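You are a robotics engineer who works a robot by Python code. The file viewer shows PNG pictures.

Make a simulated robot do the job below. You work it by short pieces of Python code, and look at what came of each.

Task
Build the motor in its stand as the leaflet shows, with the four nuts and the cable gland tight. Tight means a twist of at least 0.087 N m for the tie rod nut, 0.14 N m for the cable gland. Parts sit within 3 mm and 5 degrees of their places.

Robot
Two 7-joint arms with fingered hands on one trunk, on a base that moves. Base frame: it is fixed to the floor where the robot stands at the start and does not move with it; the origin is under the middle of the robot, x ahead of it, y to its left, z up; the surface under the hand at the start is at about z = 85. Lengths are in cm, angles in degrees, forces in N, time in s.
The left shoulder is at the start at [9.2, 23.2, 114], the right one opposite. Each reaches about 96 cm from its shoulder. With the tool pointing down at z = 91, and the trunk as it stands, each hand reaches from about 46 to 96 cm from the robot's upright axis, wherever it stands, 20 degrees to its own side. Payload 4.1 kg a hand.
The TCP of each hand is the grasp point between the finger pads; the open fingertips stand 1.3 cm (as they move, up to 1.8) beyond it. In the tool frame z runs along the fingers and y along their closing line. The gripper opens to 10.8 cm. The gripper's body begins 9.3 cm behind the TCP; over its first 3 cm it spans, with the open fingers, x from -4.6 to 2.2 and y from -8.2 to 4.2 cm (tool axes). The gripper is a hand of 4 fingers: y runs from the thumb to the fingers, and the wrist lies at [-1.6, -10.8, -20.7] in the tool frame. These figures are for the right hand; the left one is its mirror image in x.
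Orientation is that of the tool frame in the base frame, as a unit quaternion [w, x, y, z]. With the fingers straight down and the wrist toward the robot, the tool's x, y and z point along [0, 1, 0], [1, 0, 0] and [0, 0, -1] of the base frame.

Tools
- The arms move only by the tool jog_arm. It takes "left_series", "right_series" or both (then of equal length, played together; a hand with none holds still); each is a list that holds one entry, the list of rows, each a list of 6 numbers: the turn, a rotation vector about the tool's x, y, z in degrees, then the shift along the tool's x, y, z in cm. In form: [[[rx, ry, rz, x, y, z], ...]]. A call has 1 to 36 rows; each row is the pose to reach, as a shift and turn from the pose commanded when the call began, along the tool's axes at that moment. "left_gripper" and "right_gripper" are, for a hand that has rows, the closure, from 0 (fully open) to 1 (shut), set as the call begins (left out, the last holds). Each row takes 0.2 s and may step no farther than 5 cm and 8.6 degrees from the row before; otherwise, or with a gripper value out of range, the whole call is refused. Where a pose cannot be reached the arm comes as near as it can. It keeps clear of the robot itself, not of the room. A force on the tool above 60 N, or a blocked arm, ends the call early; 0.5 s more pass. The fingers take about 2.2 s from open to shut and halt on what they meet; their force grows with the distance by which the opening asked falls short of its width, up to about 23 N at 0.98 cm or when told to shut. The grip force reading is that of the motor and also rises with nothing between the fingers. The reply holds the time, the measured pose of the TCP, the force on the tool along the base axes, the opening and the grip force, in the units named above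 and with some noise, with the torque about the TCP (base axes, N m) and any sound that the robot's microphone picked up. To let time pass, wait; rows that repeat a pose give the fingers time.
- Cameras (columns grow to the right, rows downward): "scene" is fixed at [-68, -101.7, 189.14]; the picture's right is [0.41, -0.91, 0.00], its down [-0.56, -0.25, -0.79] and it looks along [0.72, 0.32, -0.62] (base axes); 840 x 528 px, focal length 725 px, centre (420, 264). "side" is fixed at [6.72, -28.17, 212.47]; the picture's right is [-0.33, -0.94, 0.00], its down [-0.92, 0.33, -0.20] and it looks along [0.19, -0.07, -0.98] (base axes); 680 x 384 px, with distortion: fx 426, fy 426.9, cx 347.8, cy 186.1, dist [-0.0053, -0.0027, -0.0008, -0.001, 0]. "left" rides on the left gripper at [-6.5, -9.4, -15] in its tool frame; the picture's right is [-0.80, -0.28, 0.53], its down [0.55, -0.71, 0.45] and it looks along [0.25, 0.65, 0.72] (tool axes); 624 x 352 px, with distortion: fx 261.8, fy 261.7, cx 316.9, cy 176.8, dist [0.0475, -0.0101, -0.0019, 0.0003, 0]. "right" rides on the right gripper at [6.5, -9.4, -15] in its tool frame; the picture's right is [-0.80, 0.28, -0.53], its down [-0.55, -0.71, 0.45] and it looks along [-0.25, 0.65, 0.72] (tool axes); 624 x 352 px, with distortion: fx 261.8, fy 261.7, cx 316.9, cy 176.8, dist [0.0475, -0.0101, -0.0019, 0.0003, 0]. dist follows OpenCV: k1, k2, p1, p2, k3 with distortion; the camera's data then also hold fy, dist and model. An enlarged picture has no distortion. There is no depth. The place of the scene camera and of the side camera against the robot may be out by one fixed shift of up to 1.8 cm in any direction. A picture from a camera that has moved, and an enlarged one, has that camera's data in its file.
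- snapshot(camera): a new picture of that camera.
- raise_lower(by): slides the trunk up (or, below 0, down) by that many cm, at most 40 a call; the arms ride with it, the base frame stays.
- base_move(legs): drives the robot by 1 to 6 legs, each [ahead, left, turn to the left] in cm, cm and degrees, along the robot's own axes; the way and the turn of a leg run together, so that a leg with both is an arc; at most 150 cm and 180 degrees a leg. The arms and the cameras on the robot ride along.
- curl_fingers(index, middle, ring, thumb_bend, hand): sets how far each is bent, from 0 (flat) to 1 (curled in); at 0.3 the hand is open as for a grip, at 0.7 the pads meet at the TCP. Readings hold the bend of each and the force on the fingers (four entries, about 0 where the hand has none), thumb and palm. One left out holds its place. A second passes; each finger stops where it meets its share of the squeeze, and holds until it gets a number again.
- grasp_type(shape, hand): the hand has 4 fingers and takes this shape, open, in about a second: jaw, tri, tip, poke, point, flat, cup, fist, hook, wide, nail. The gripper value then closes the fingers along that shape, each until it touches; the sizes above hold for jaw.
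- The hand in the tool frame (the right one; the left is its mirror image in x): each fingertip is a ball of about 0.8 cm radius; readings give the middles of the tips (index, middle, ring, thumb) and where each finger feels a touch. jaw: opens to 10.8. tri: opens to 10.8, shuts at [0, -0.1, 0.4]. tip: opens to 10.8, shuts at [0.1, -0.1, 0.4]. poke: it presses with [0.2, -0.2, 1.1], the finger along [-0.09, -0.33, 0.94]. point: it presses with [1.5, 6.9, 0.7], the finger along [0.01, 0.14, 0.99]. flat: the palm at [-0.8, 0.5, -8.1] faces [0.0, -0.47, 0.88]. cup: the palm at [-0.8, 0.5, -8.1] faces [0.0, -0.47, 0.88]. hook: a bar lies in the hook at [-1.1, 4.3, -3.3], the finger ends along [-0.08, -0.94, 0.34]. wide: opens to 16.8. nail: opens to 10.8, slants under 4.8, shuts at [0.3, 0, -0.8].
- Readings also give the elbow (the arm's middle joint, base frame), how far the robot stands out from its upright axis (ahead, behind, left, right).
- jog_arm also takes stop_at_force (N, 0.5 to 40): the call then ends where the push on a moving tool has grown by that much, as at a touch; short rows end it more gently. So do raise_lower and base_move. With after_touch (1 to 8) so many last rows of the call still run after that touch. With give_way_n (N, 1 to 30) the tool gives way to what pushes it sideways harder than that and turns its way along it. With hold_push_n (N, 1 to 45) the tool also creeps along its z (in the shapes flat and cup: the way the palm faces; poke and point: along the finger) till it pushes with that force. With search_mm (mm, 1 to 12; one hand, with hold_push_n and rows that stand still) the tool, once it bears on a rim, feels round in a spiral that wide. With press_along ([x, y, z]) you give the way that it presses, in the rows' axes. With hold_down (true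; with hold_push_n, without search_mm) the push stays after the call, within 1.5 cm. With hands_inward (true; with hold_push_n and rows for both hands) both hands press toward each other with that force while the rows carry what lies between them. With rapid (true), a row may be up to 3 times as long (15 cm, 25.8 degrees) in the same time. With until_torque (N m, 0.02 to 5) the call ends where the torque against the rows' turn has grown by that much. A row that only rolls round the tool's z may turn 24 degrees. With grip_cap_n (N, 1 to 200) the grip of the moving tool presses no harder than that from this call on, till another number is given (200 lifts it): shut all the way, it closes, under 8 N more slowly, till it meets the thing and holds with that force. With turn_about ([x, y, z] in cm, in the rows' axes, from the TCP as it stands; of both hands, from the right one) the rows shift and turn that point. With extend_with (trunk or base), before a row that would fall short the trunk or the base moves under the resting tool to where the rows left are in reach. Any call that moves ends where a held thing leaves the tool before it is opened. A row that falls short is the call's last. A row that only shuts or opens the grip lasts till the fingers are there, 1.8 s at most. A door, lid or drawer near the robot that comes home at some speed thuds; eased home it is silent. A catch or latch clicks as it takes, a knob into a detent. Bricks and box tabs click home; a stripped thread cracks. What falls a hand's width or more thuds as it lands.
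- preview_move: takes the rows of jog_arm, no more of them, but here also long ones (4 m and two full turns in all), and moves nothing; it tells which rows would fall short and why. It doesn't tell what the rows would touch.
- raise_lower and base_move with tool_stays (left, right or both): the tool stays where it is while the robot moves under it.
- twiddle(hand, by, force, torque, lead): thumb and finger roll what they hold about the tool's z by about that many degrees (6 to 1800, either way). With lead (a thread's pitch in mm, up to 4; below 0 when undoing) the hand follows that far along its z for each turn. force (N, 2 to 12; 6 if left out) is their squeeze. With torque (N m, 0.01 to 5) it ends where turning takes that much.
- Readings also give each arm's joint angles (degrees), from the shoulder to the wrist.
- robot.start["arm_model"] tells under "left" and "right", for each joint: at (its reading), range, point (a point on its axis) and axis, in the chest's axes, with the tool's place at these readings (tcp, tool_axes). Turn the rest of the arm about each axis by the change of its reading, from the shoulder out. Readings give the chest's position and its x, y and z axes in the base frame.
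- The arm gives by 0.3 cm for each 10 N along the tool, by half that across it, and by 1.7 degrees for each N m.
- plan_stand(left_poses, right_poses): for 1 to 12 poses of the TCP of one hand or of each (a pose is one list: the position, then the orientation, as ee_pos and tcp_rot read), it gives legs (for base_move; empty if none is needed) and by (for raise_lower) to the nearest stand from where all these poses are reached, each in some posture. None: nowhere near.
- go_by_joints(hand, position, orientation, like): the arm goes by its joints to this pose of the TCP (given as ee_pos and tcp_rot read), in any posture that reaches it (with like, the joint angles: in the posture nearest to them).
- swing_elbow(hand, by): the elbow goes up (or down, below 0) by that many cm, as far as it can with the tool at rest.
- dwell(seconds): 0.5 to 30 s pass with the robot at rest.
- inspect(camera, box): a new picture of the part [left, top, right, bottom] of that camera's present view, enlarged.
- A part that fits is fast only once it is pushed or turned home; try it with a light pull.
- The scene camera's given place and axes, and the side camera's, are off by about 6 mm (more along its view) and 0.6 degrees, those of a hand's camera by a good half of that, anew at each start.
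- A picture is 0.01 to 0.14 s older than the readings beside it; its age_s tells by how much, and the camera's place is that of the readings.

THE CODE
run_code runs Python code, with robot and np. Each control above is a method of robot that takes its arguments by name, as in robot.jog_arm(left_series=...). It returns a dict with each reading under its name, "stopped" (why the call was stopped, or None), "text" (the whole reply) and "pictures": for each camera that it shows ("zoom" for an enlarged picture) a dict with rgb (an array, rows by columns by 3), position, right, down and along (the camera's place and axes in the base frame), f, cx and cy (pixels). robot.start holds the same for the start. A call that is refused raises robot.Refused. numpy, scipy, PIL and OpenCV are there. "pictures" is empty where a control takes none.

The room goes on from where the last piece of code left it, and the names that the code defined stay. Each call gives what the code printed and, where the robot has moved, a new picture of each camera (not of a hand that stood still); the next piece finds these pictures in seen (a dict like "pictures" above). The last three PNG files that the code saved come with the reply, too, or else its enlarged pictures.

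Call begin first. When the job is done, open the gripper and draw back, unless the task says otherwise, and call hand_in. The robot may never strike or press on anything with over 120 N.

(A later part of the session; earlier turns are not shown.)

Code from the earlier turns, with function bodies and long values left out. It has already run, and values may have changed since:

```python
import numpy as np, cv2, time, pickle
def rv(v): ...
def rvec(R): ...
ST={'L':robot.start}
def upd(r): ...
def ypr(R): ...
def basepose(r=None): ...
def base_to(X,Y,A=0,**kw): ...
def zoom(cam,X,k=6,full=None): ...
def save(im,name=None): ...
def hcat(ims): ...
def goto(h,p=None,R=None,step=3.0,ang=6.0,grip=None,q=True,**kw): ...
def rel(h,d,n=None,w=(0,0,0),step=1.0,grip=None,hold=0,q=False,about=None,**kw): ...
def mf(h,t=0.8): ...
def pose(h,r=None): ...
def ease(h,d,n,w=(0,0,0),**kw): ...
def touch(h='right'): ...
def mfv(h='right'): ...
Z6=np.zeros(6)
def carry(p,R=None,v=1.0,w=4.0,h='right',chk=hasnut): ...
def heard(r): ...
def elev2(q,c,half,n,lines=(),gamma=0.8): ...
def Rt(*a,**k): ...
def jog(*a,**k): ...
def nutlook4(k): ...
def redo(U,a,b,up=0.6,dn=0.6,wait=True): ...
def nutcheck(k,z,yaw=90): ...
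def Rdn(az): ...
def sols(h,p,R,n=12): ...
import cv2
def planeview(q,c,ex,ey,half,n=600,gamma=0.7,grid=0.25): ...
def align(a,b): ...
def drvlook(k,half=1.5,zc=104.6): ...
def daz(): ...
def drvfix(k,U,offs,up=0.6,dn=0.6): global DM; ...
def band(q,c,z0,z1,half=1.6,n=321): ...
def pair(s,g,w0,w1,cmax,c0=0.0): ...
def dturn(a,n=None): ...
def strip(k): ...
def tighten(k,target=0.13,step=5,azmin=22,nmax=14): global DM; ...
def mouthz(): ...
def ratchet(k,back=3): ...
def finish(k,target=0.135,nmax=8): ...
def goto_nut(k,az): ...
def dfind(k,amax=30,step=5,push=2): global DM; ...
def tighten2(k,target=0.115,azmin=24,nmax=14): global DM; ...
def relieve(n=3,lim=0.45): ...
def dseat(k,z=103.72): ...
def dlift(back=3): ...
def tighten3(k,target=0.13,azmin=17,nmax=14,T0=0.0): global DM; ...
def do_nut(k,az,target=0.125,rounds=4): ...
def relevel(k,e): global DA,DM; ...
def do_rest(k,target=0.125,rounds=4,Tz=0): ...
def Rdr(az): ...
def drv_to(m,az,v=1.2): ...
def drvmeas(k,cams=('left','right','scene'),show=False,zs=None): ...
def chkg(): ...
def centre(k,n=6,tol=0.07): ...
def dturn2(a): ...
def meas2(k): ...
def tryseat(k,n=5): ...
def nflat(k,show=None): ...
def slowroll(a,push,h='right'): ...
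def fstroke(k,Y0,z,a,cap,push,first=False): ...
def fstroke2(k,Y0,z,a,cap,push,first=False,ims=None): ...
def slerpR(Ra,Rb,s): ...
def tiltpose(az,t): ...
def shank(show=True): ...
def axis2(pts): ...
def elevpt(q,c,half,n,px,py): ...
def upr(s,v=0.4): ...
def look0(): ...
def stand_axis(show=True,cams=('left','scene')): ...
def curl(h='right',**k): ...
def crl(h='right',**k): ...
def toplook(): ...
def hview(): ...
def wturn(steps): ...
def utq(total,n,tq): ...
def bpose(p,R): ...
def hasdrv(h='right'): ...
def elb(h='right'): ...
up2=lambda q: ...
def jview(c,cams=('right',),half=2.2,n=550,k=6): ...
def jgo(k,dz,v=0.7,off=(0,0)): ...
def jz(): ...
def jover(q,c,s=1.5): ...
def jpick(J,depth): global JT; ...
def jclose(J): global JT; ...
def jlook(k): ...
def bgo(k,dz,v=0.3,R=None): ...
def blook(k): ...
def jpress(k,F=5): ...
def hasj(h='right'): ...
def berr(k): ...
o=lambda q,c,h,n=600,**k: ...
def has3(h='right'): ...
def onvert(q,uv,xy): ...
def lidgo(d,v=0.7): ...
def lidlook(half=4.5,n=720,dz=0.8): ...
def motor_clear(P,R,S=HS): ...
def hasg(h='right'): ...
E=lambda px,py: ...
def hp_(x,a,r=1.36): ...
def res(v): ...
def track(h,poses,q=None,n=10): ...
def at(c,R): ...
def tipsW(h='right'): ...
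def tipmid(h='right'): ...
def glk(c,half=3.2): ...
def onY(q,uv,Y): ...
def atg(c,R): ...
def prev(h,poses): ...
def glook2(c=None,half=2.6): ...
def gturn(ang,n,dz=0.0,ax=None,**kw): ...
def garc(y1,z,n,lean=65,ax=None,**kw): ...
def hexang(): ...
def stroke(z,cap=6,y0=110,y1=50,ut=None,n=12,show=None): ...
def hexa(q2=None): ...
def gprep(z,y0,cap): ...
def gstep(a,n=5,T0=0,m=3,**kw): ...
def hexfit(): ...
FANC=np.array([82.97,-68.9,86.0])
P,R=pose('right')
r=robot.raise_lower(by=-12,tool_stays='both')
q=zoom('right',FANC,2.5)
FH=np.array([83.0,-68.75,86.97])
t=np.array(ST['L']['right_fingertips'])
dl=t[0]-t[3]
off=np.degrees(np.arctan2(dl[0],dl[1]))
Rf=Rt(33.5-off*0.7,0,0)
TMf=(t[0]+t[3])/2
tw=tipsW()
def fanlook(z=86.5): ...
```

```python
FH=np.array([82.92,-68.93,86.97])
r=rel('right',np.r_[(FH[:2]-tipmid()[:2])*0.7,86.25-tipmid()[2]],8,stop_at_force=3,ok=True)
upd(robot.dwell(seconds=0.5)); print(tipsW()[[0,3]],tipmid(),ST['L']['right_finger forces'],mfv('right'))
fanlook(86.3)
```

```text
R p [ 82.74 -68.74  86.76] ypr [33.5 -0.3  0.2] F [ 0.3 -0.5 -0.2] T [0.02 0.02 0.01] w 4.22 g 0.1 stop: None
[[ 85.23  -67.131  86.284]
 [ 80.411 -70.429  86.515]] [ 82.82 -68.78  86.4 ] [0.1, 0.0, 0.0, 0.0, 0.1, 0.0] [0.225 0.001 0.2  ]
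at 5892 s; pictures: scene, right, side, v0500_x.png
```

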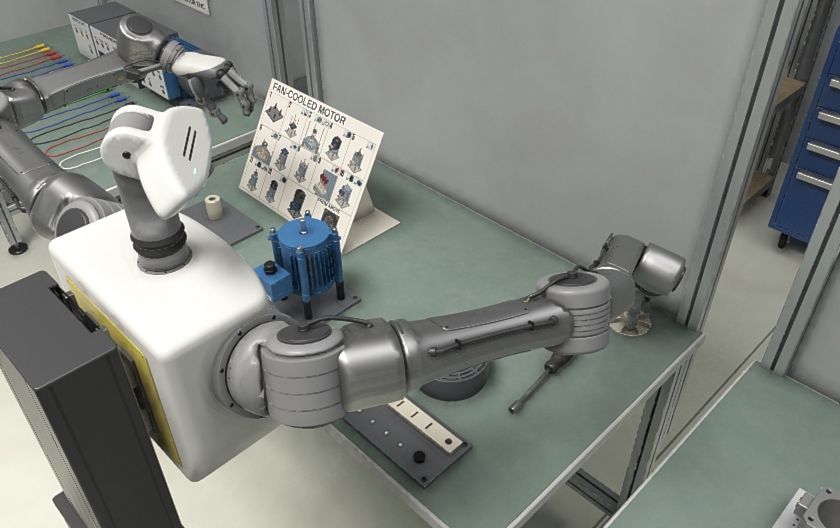

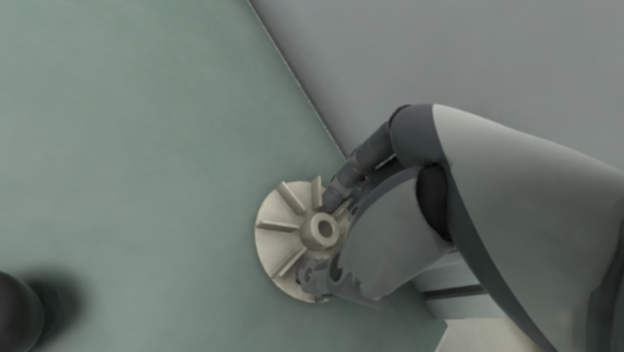

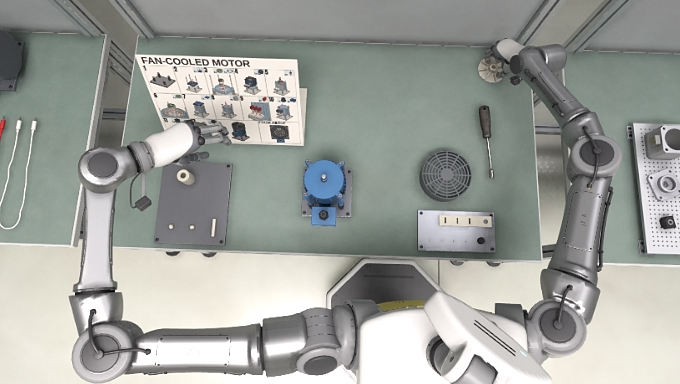

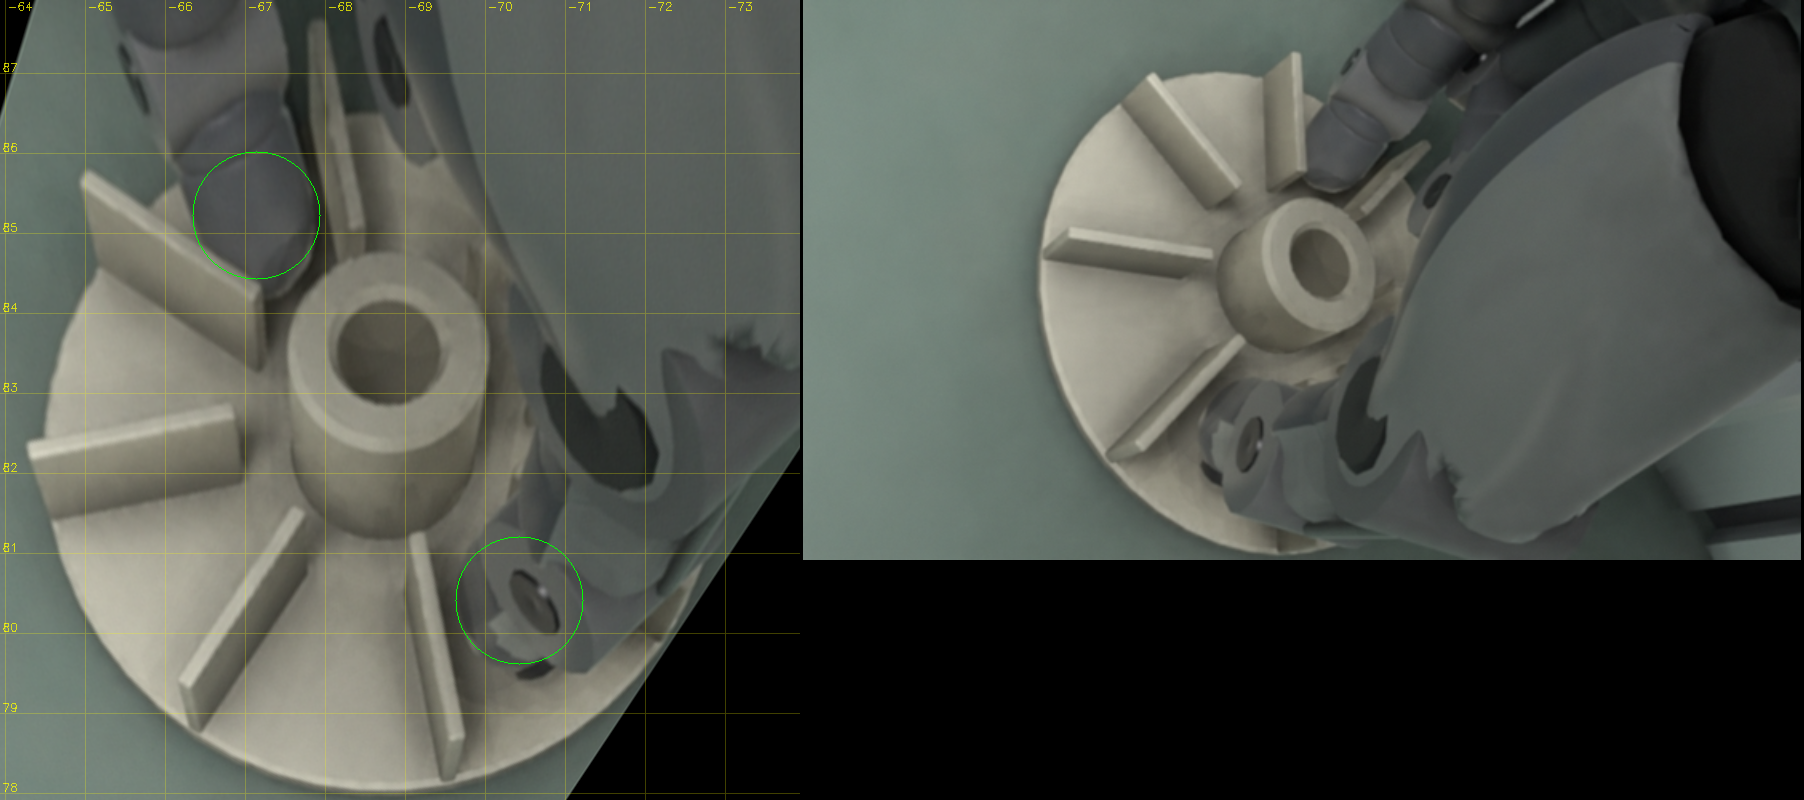

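```python
P,R=pose('right'); Rf=Rt(33.2,2.0,0)
r=rel('right',[0.08,-0.03,-0.18],4,w=rvec(Rf@R.T),stop_at_force=3,ok=True)
upd(robot.dwell(seconds=0.5)); print(tipsW()[[0,3]],mfv('right'))
r=jog('right',[Z6]*8,grip=1.0,grip_cap_n=7,ok=True)
upd(robot.dwell(seconds=0.5)); print(ST['L']['right_gripper_width'],ST['L']['right_finger forces'],touch('right'),tipsW()[[0,3]],mfv('right'))
if hasg():
    r=ease('right',[0,0,1.5],8,ok=True); print(r['stopped'],heard(r),r['right_gripper_width'],r['right_finger forces'],touch('right'),mf('right'))
c=tipmid(); q=zoom('right',c,2.5); q2=zoom('side',c,6); q3=zoom('scene',c,6)
save(hcat([q['rgb'],q2['rgb'][:352],q3['rgb'][88:440]]))
```

```text
R p [ 82.78 -68.63  86.59] ypr [33.   1.7  0.3] F [0.2 0.6 1.3] T [-0.04  0.03  0.02] w 4.23 g 0.1 stop: stopped in row 4 (right hand): the force on the tool changed by as much as was asked; the commanded pose now lies on the row's line, as far along as the tool got
    right_touch: [-, -, -, [0.16, -3.32, 1.34]] | stopped in row 4 (right hand): the force on the tool changed by as much as was asked; the commanded pose now lies on the row's line, as far along as the tool got
[[ 85.293 -67.023  86.193]
 [ 80.443 -70.282  86.249]] [-0.288  0.361  1.25 ]
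0.97 [11.9, 0.1, 0.1, 0.1, 18.0, 0.0] [[0.07, 1.6, 0.53], None, None, [0.09, -1.73, 0.67]] [[ 84.32  -67.701  86.292]
 [ 81.406 -69.659  86.244]] [-0.469 -1.819  3.94 ]
at 5896 s; pictures: scene, right, side
```

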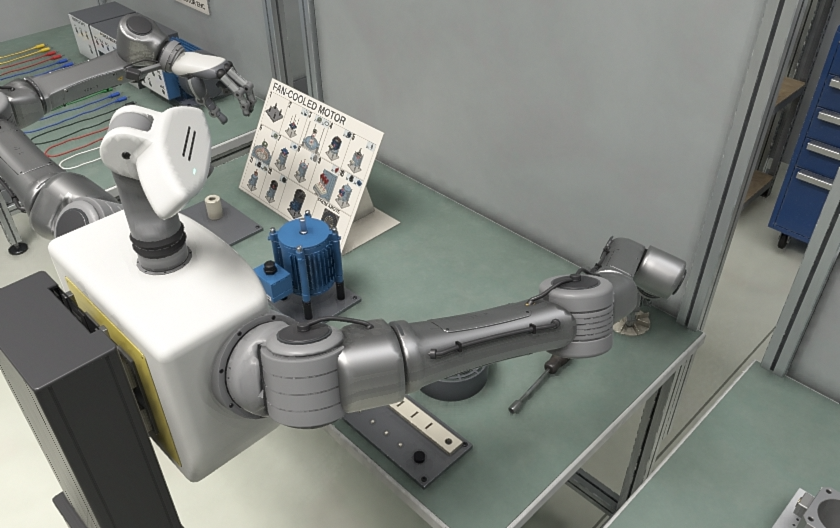

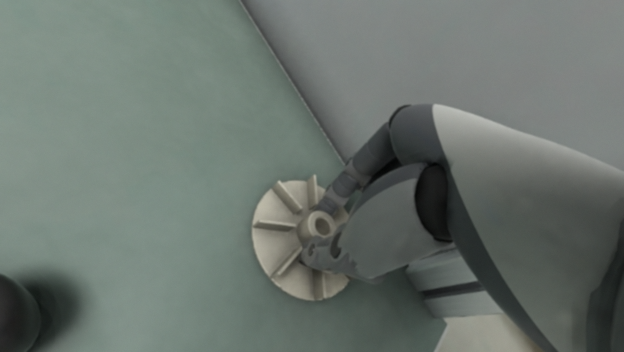

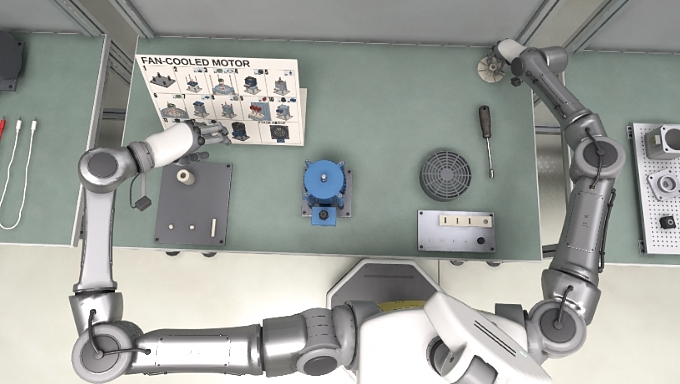

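```python
def hasf(h='right'):
    f=ST['L'][h+'_finger forces']; t=np.array(ST['L'][h+'_fingertips']); return f[0]>1.5 and f[4]>1.5 and np.linalg.norm(t[0]-t[3])>2.8
r=ease('right',[0,0,1.5],8,ok=True); print(r['stopped'],heard(r),r['right_gripper_width'],r['right_finger forces'],touch('right'),mf('right'),r['right_fingertips'],hasf())
c=tipmid(); q=zoom('right',c,2.5); q2=zoom('side',c,6); q3=zoom('scene',c,6)
save(hcat([q['rgb'],q2['rgb'][:352,100:580],q3['rgb'][88:440,100:740]]))
```

```text
None [] 0.86 [11.9, 0.1, 0.1, 0.0, 16.6, 0.1] [[0.12, 1.69, 0.54], None, None, [0.0, -1.37, 0.36]] [ 0.22   0.095 -0.42 ] [[0.05, 1.88, 0.49], [-0.94, -0.21, -6.35], [-2.66, -0.47, -7.05], [-0.02, -1.52, 0.59]] True
at 5899 s; pictures: scene, right, side, v0502_x.png
```

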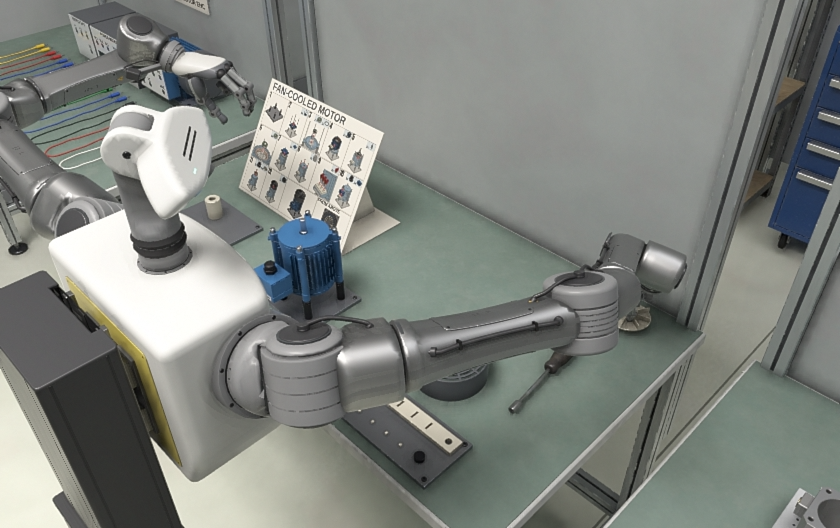

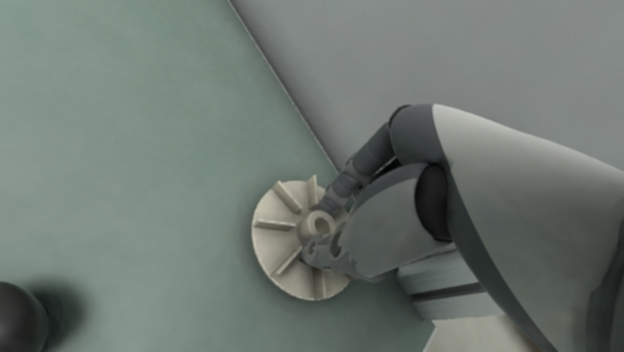

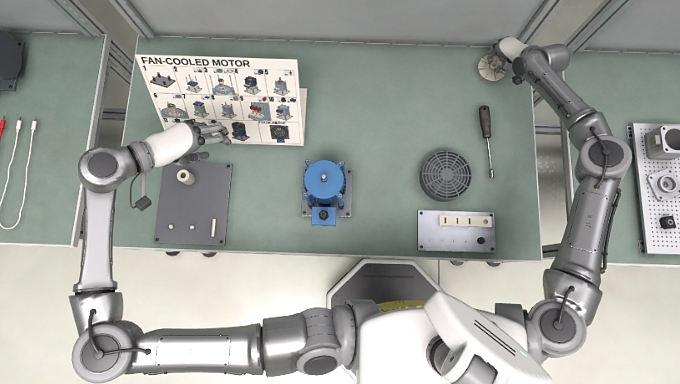

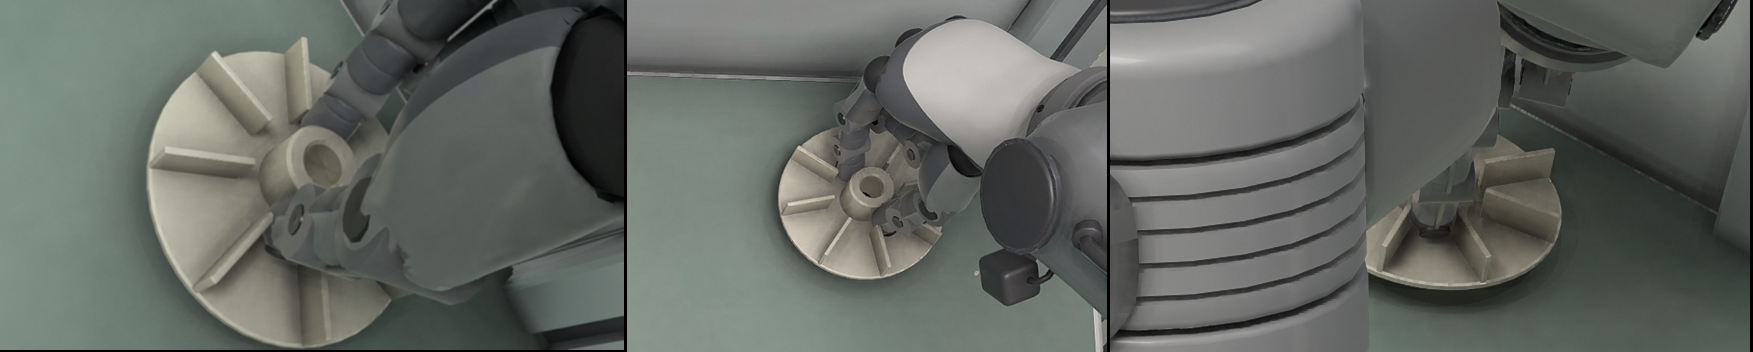

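```python
P,Rf=pose('right')
carry([80,-66,92],Rf,v=1.0,chk=hasf)
carry([66,-52,97],Rf,v=1.5,chk=hasf)
r=robot.raise_lower(by=12,tool_stays='left'); upd(r); print(r['stopped'],heard(r),hasf(),pose('right')[0],pose('left')[0],r['right_fingertips'])
print(ST['L']['right_joint angles'],elb('right'))
r=base_to(-22,-27,0); print(basepose(),pose('right')[0],pose('left')[0],hasf())
```

```text
carry [ 79.97 -66.2   92.05]  [] [[0.13, 1.63, 0.47], None, None, [0.02, -1.44, 0.41]] 11.9 16.7
carry [ 65.98 -51.77  96.96]  [] [[0.05, 1.52, 0.53], None, None, [0.04, -1.42, 0.27]] 12.2 18.4
None [] True [ 65.959 -51.674 109.15 ] [ 43.742   7.236 120.   ] [[0.0, 1.79, 0.51], [-0.94, -0.21, -6.35], [-2.66, -0.47, -7.05], [-0.06, -1.64, 0.52]]
[92.5, 55.5, -107.2, 109.7, 50.1, -32.7, 67.6] [ 38.7 -85.4 143. ]
base [-21.29 -27.1    0.3 ] None right_touch: [[0.01, 1.34, 0.43], -, -, [0.02, -1.53, 0.3]]
[-21.292 -27.1     0.3  ] [ 46.936 -36.997 109.1  ] [ 24.516  21.911 119.99 ] True
at 5911 s; pictures: scene, right, left, side
```

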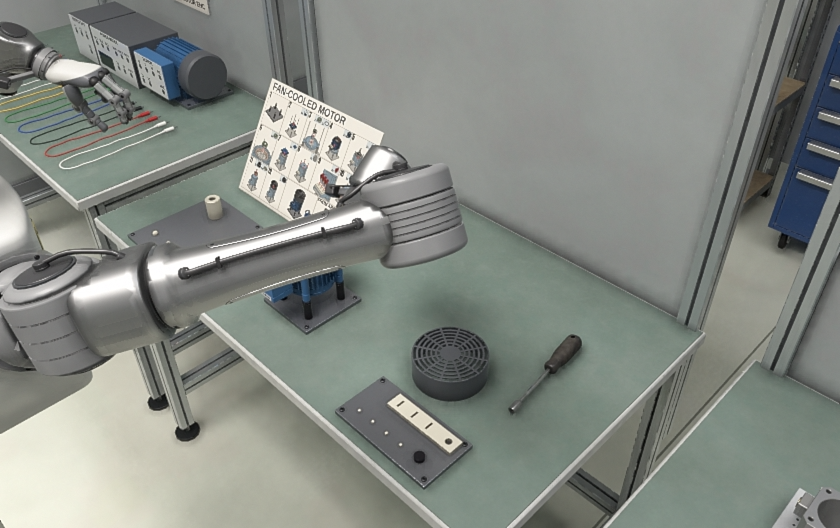

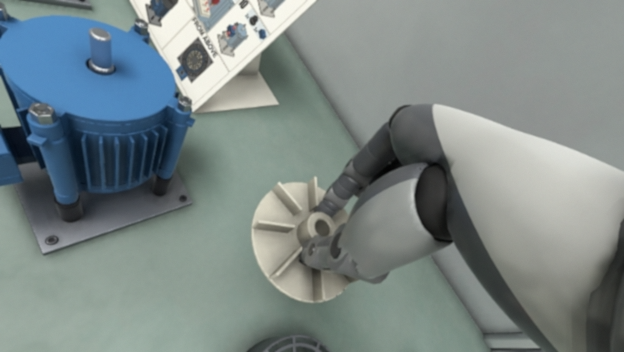

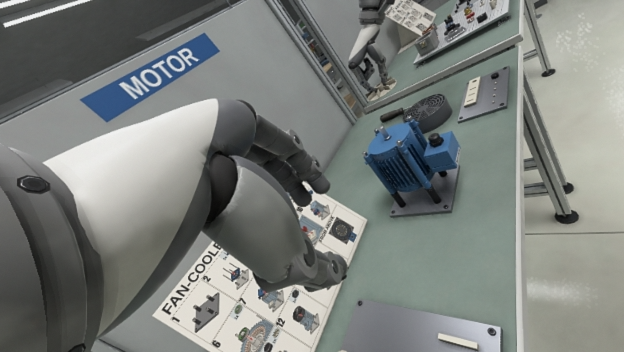

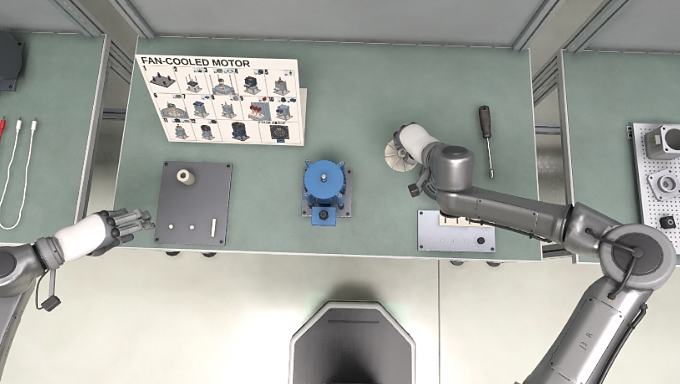

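```python
goto('left',[28,10,110],Rt(-60,30)); goto('left',[35,2,102.3],Rt(-65,40))
SH=np.array([40.84,-16.85,106.52])
carry([42,-27,109.2],Rf,v=1.2,chk=hasf)
upd(robot.dwell(seconds=0.6))
P,R=pose('right'); c=tipmid(); print(P,c,ypr(R),ST['L']['right_fingertips'])
q=zoom('right',SH,4); qf=zoom('right',c,2.5); ql=zoom('left',c,4)
save(hcat([o(q,SH,1.5,500),o(qf,c+[0,0,0.7],2.5,500),o(qf,c+[0,0,-0.95],5,500)]))
ims=[elev2(ql,c,5.5,700)[0],elev2(zoom('scene',c,6),c,5.5,700)[0]]
save(hcat(ims))
```

```text
carry [ 41.9  -27.   109.25]  [] [[0.04, 1.41, 0.46], None, None, [0.03, -1.47, 0.27]] 13.7 19.4
[ 41.905 -27.017 109.25 ] [ 42.038 -26.995 108.793] [33.177  1.646  0.15 ] [[-0.06, 1.76, 0.51], [-0.94, -0.21, -6.35], [-2.66, -0.47, -7.05], [-0.05, -1.54, 0.41]]
at 5919 s; pictures: scene, right, left, side, v0503_x.png, v0504_x.png
```

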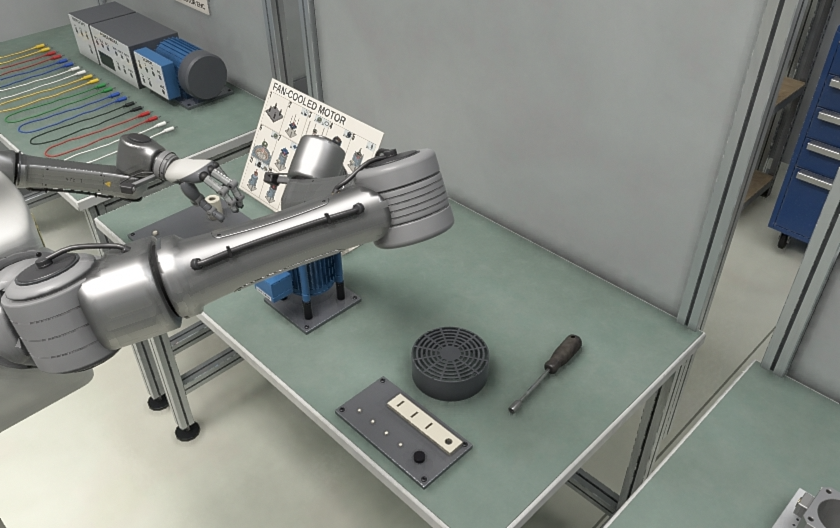

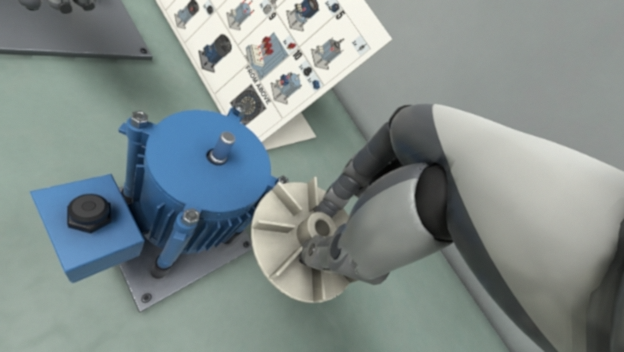

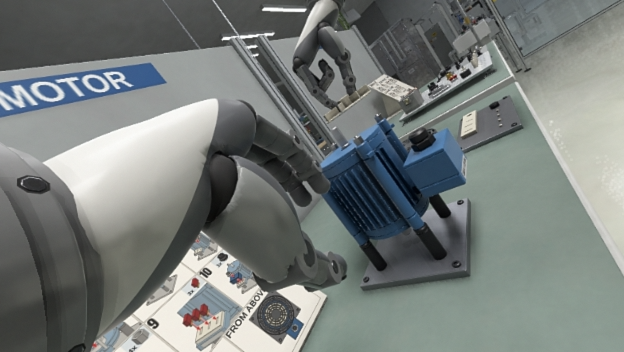

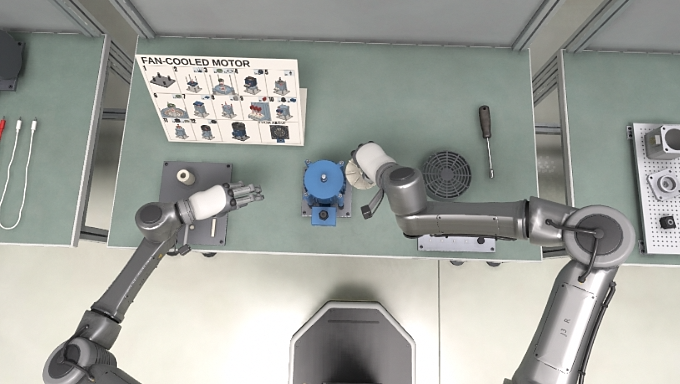

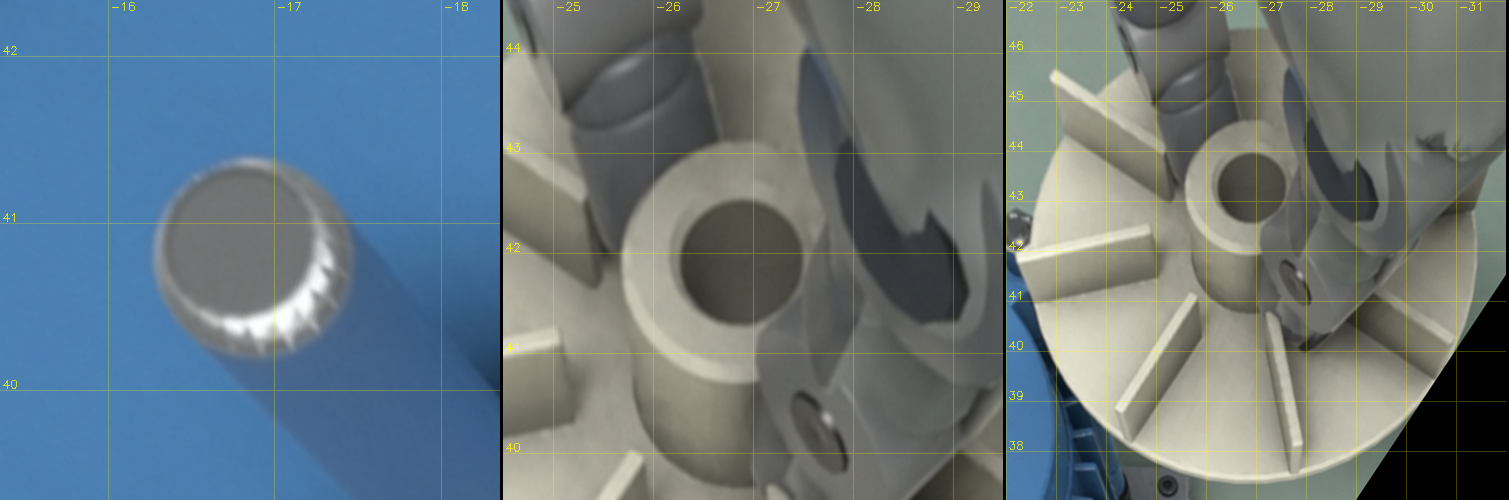

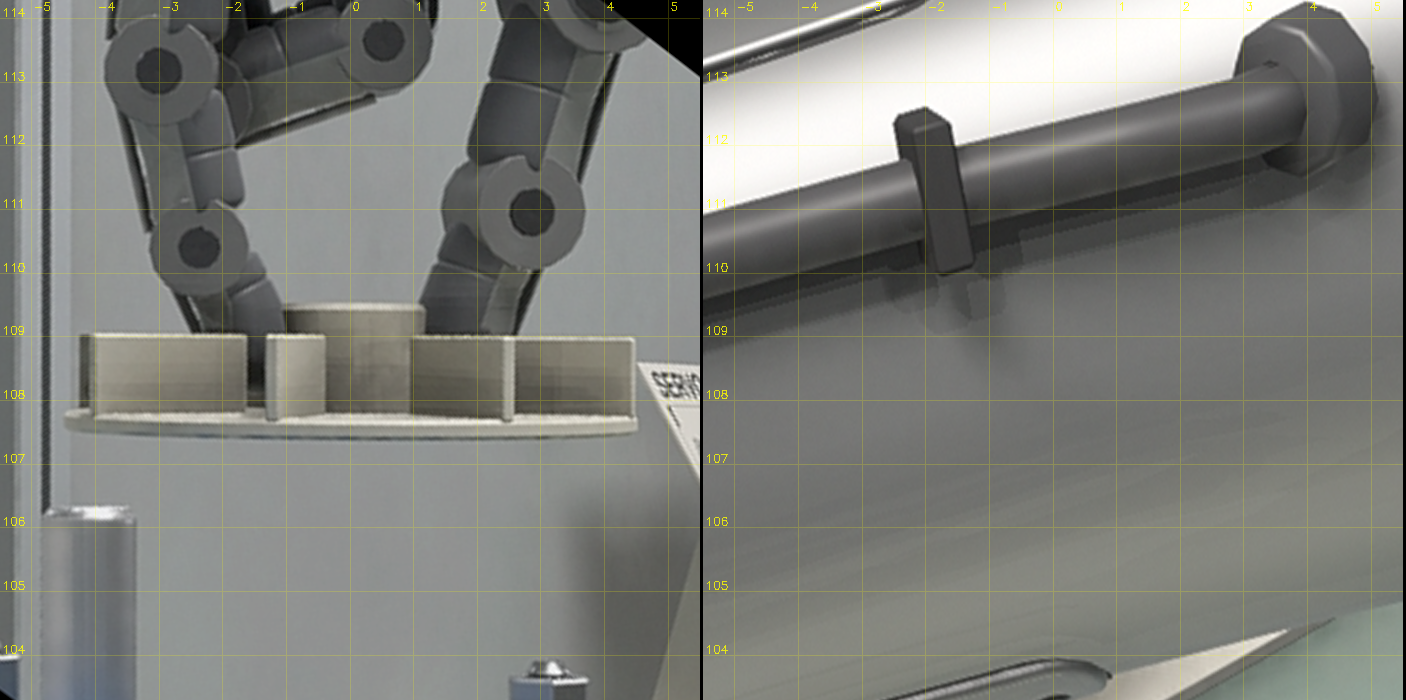

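```python
P,R=pose('right'); FB=R.T@(np.array([41.93,-26.94,107.6])-P); print(FB)
Rf2=rv(np.array([2.0,0.6,0]))@R
SH=np.array([40.87,-16.81,106.52])
carry(SH+[0,0,1.1]-Rf2@FB,Rf2,v=1.0,chk=hasf)
carry(SH+[0,0,0.4]-Rf2@FB,Rf2,v=0.3,chk=hasf)
def fanlook2(half=5.2):
    upd(robot.dwell(seconds=0.6)); P,R=pose('right'); b=P+R@FB; print('bore',b.round(2),ypr(R).round(1),'F',mfv('right').round(1))
    ql=zoom('left',SH,4); im,u=elev2(ql,SH,half,800); print(u.round(2))
    qr=zoom('right',b,2.5); qs=zoom('side',SH,6)
    save(hcat([im,o(qr,b+[0,0,0.2],half,560),o(qs,b+[0,0,0.2],6.5,560)]))
fanlook2()
```

```text
[0.047 0.015 1.651]
carry [ 40.91 -16.99 109.23]  [] [[-0.04, 1.36, 0.52], None, None, [-0.01, -1.38, 0.26]] 13.8 20.0
carry [ 40.84 -16.92 108.62]  [] [[0.04, 1.38, 0.56], None, None, [0.01, -1.42, 0.22]] 13.6 20.1
bore [ 40.85 -16.78 106.99] [33.   2.1  2.3] F [ 0.1 -0.1 -0.3]
[-0.86 -0.51  0.  ]
at 5925 s; pictures: scene, right, side, v0505_x.png
```

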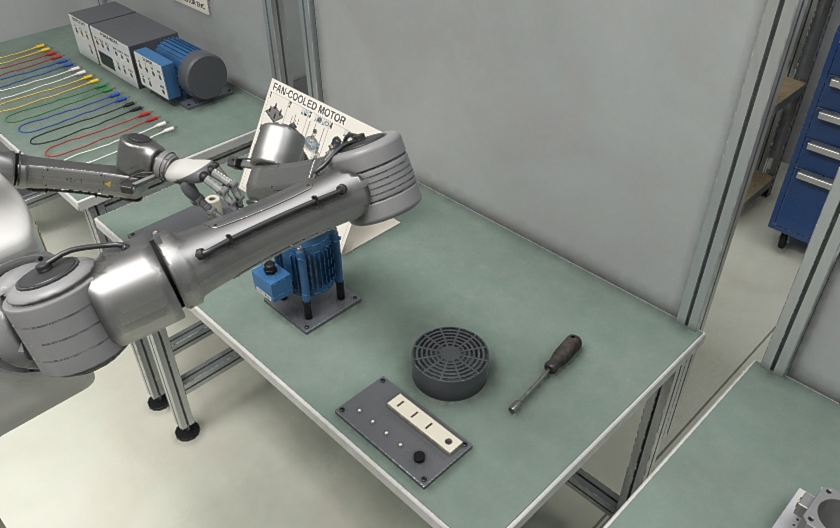

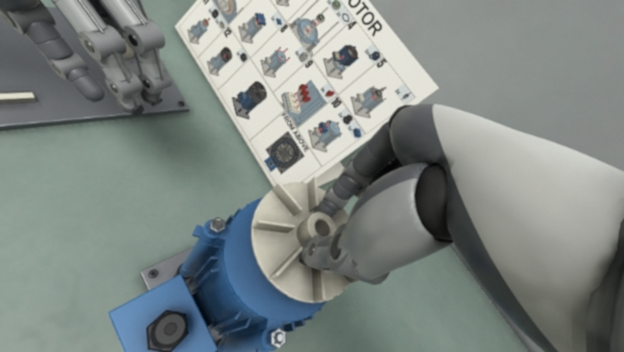

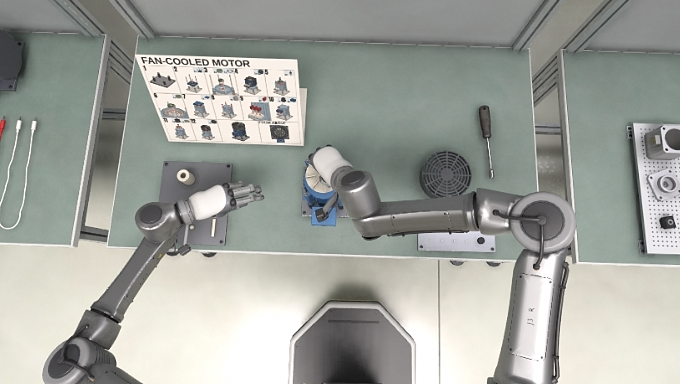

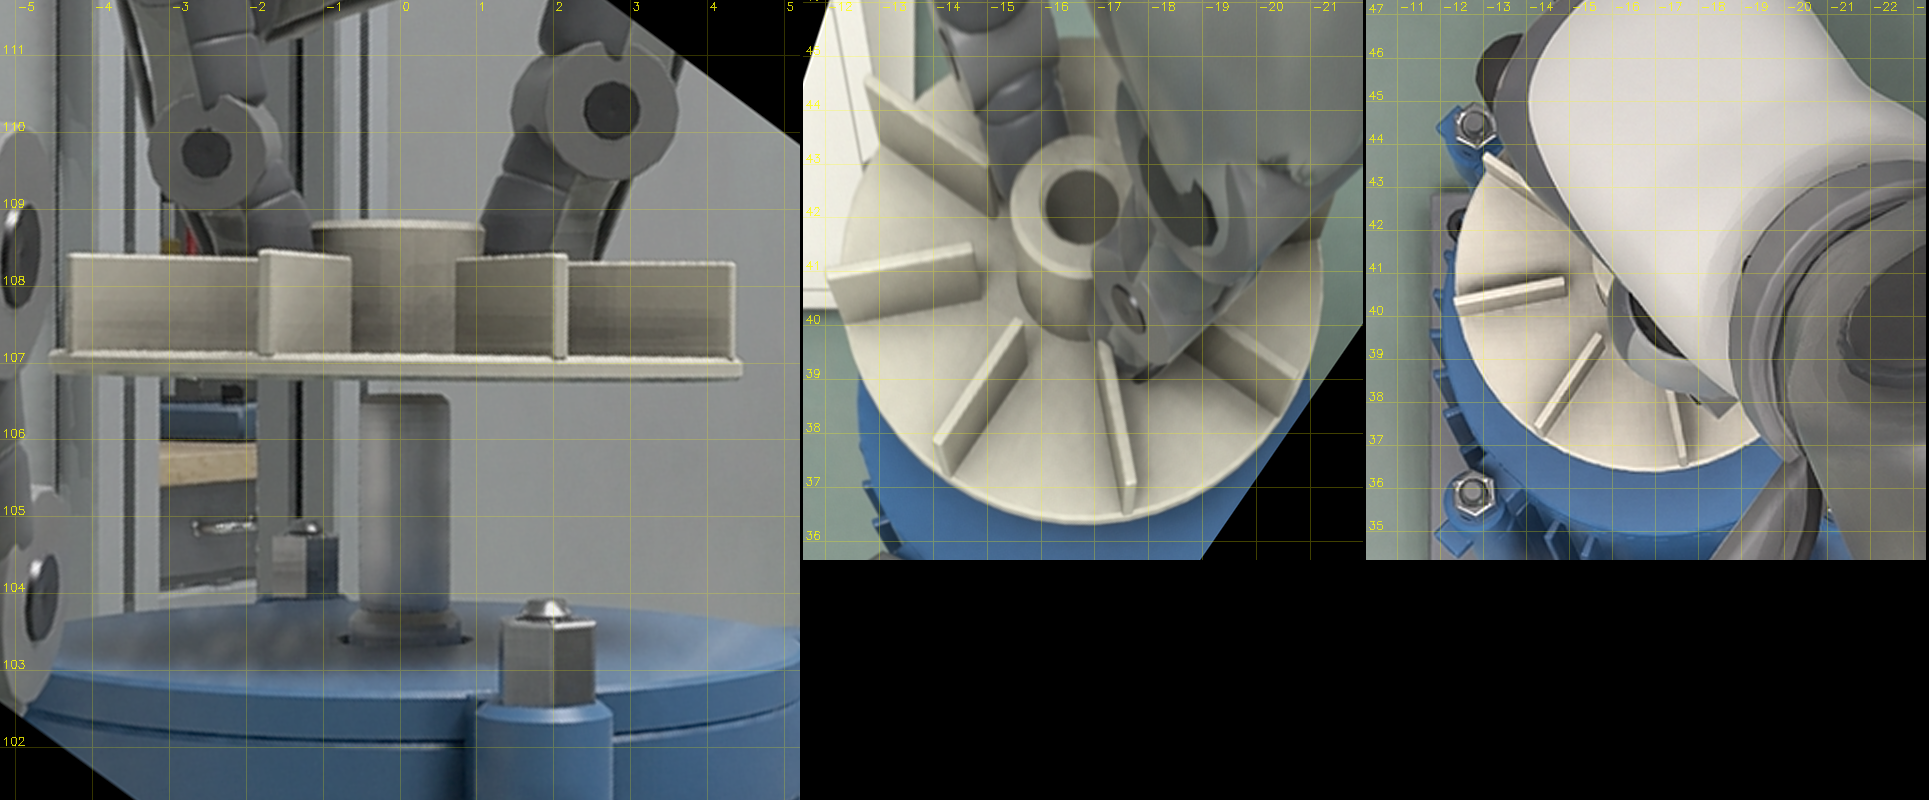

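```python
F0=mf('right',1.0)
ease('right',[-0.11,-0.05,-0.1],4,w=(0.4,-0.6,0),ok=True); upd(robot.dwell(seconds=0.5)); P,R=pose('right'); print((P+R@FB).round(2))
for i in range(6):
    r=ease('right',[0,0,-0.15],3,ok=True); F=mf('right',0.6)-F0; P,R=pose('right'); print((P+R@FB).round(2),F.round(1),heard(r),r['right_finger forces'])
    if F[2]>2.0 or heard(r): break
fanlook2()
```

```text
[ 40.59 -16.78 107.  ]
[ 40.88 -16.88 106.72] [ 0.3 -0.   0.2] [] [13.7, 0.0, 0.0, 0.0, 20.4, 0.0]
[ 40.81 -16.8  106.44] [0.3 0.  0.2] [] [13.8, 0.0, 0.0, 0.0, 20.4, 0.0]
[ 40.84 -16.96 106.45] [-0.  -0.1  0. ] [] [13.6, 0.0, 0.1, 0.1, 20.6, 0.0]
[ 40.92 -16.87 106.31] [-0.3  0.1 -0.2] [] [13.5, 0.1, 0.1, 0.0, 20.9, 0.0]
[ 40.71 -16.83 106.09] [ 1.3 -1.5  0.9] [] [13.1, 0.0, 0.1, 0.0, 20.5, 0.1]
[ 40.73 -16.77 105.9 ] [ 0.3 -0.9  0. ] [] [12.9, 0.0, 0.0, 0.1, 20.9, 0.0]
bore [ 40.72 -16.78 105.9 ] [33.  3.  2.] F [ 0.1 -0.7 -0.3]
[-0.86 -0.51  0.  ]
at 5938 s; pictures: scene, right, side, v0506_x.png
```

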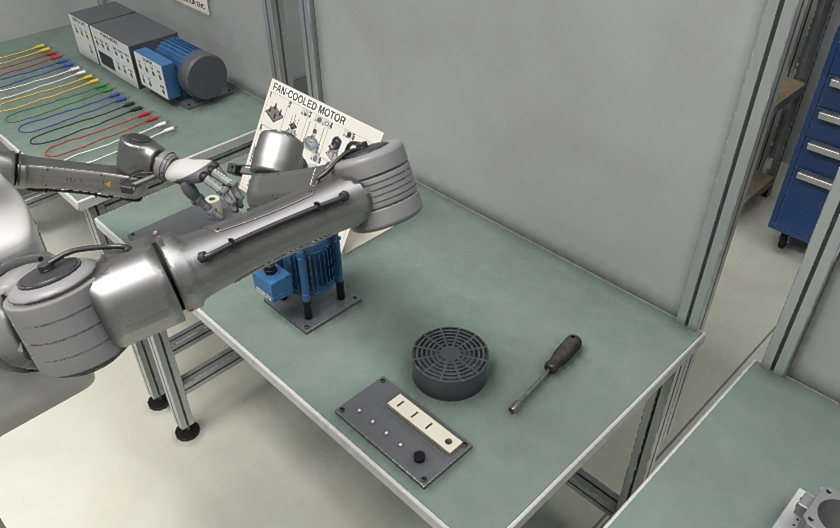

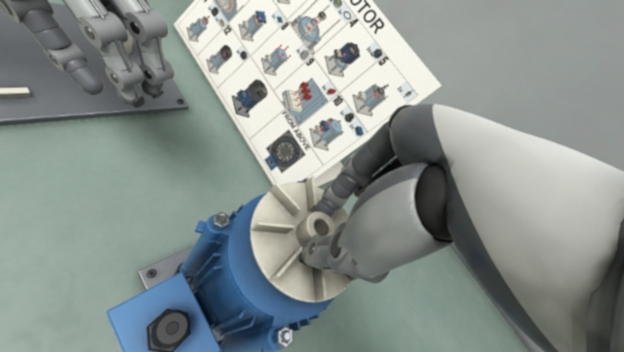

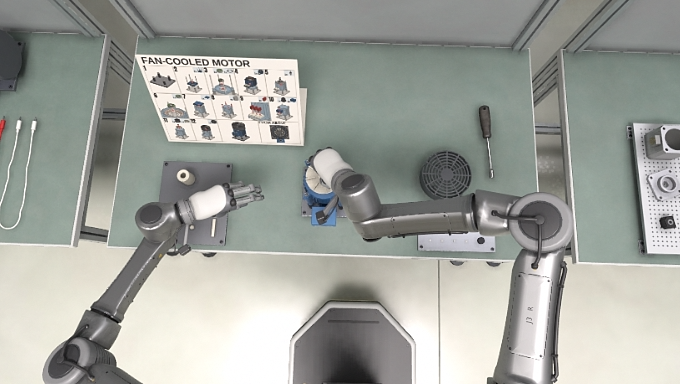

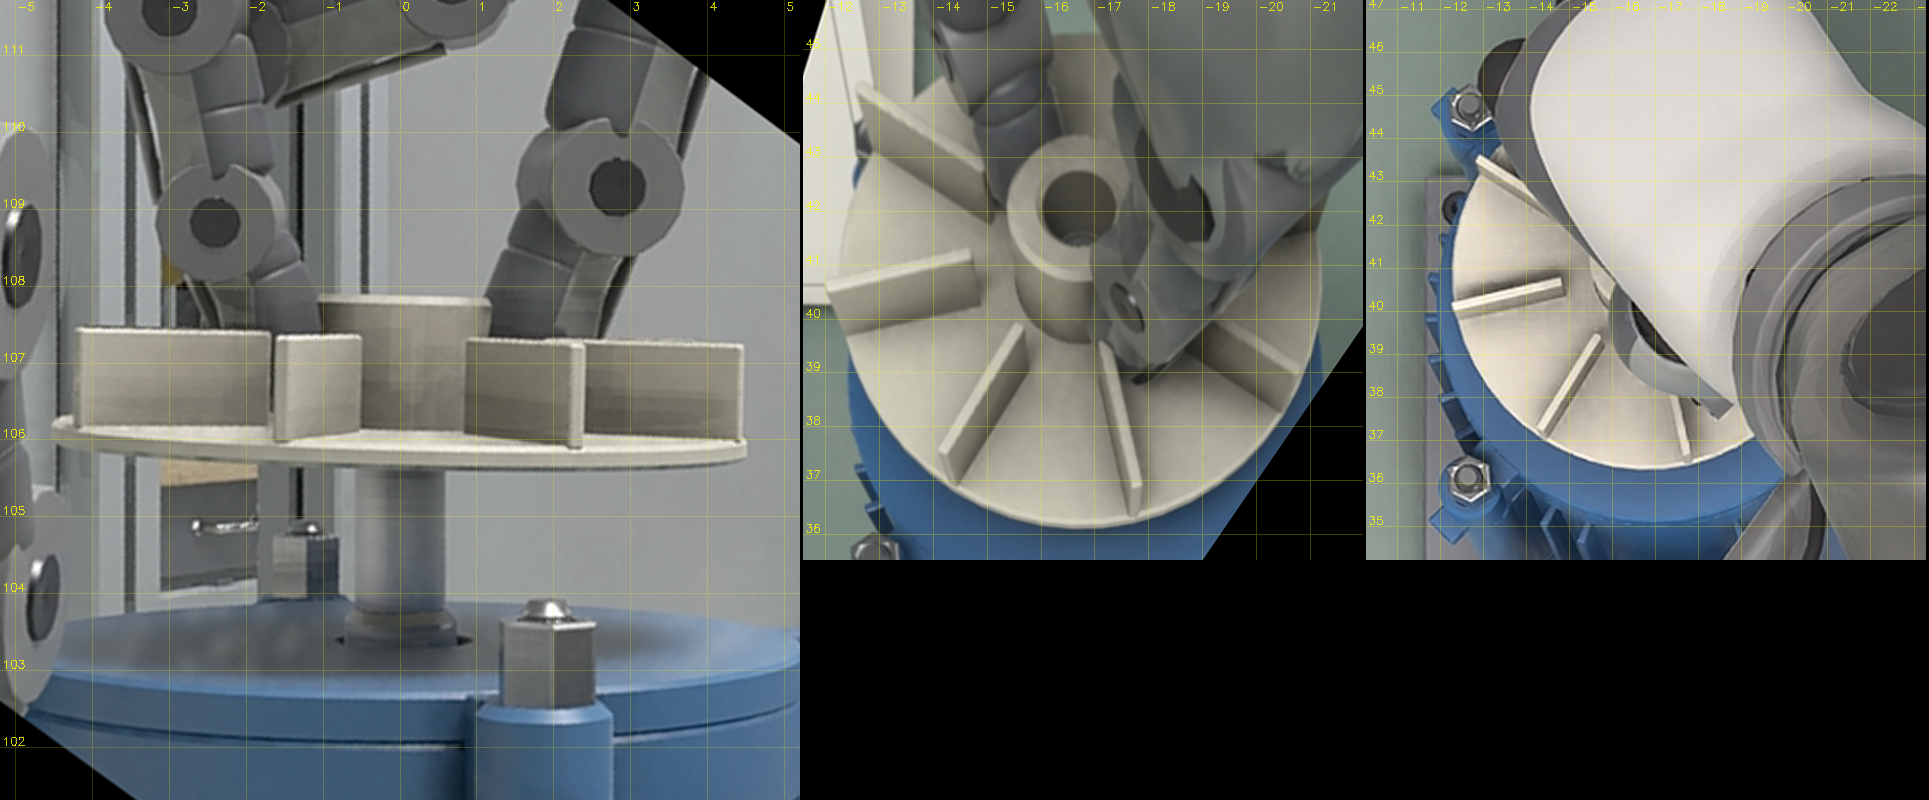

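```python
P,R=pose('right'); b=P+R@FB; Rn=rv(np.array([-0.3,1.3,0]))@R
ease('right',b+[0.02,-0.03,-0.1]-Rn@FB-P,4,w=rvec(Rn@R.T),ok=True)
for i in range(12):
    P,R=pose('right'); z=(P+R@FB)[2]
    F=mfv('right')-F0 if i else np.zeros(3)
    r=ease('right',np.r_[np.clip(F[:2]*0.015,-0.05,0.05),-0.3 if z>104.3 else -0.15],3,ok=True); F=mf('right',0.6)-F0; P,R=pose('right'); print((P+R@FB).round(2),F.round(1),heard(r),r['right_finger forces'])
    if F[2]>3.0 or heard(r): break
fanlook2()
```

```text
[ 40.85 -16.92 105.55] [ 0.4 -0.1 -0.2] [] [12.8, 0.1, 0.1, 0.0, 21.2, 0.1]
[ 40.87 -16.9  105.31] [ 0.3 -0.2 -0.3] [] [13.2, 0.0, 0.0, 0.0, 21.0, 0.0]
[ 40.71 -16.82 105.  ] [-0.3 -0.1 -0. ] [] [13.9, 0.0, 0.1, 0.0, 21.9, 0.0]
[ 40.73 -16.82 104.58] [-0.2 -0.1  0. ] [] [13.1, 0.0, 0.1, 0.1, 21.4, 0.1]
[ 40.7  -16.85 104.29] [0.1 1.  0.2] [] [13.6, 0.0, 0.0, 0.0, 21.5, 0.1]
[ 40.85 -16.87 104.13] [ 0.7 -0.5 -0.5] [] [13.0, 0.0, 0.0, 0.1, 21.3, 0.0]
[ 40.86 -16.75 104.  ] [ 0.1 -0.3  0.2] [] [12.9, 0.1, 0.1, 0.1, 21.9, 0.0]
[ 40.74 -16.8  103.86] [ 0.5 -0.3  0.2] [] [13.2, 0.0, 0.1, 0.0, 21.9, 0.1]
[ 40.71 -16.78 103.91] [-0.1  0.   3.7] ['heard: snap'] [15.0, 0.1, 0.1, 0.1, 24.6, 0.0]
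bore [ 40.71 -16.78 103.91] [33.1  1.8  2.2] F [-0.3 -0.6  4. ]
[-0.86 -0.51  0.  ]
at 5956 s; pictures: scene, right, side, v0507_x.png
```

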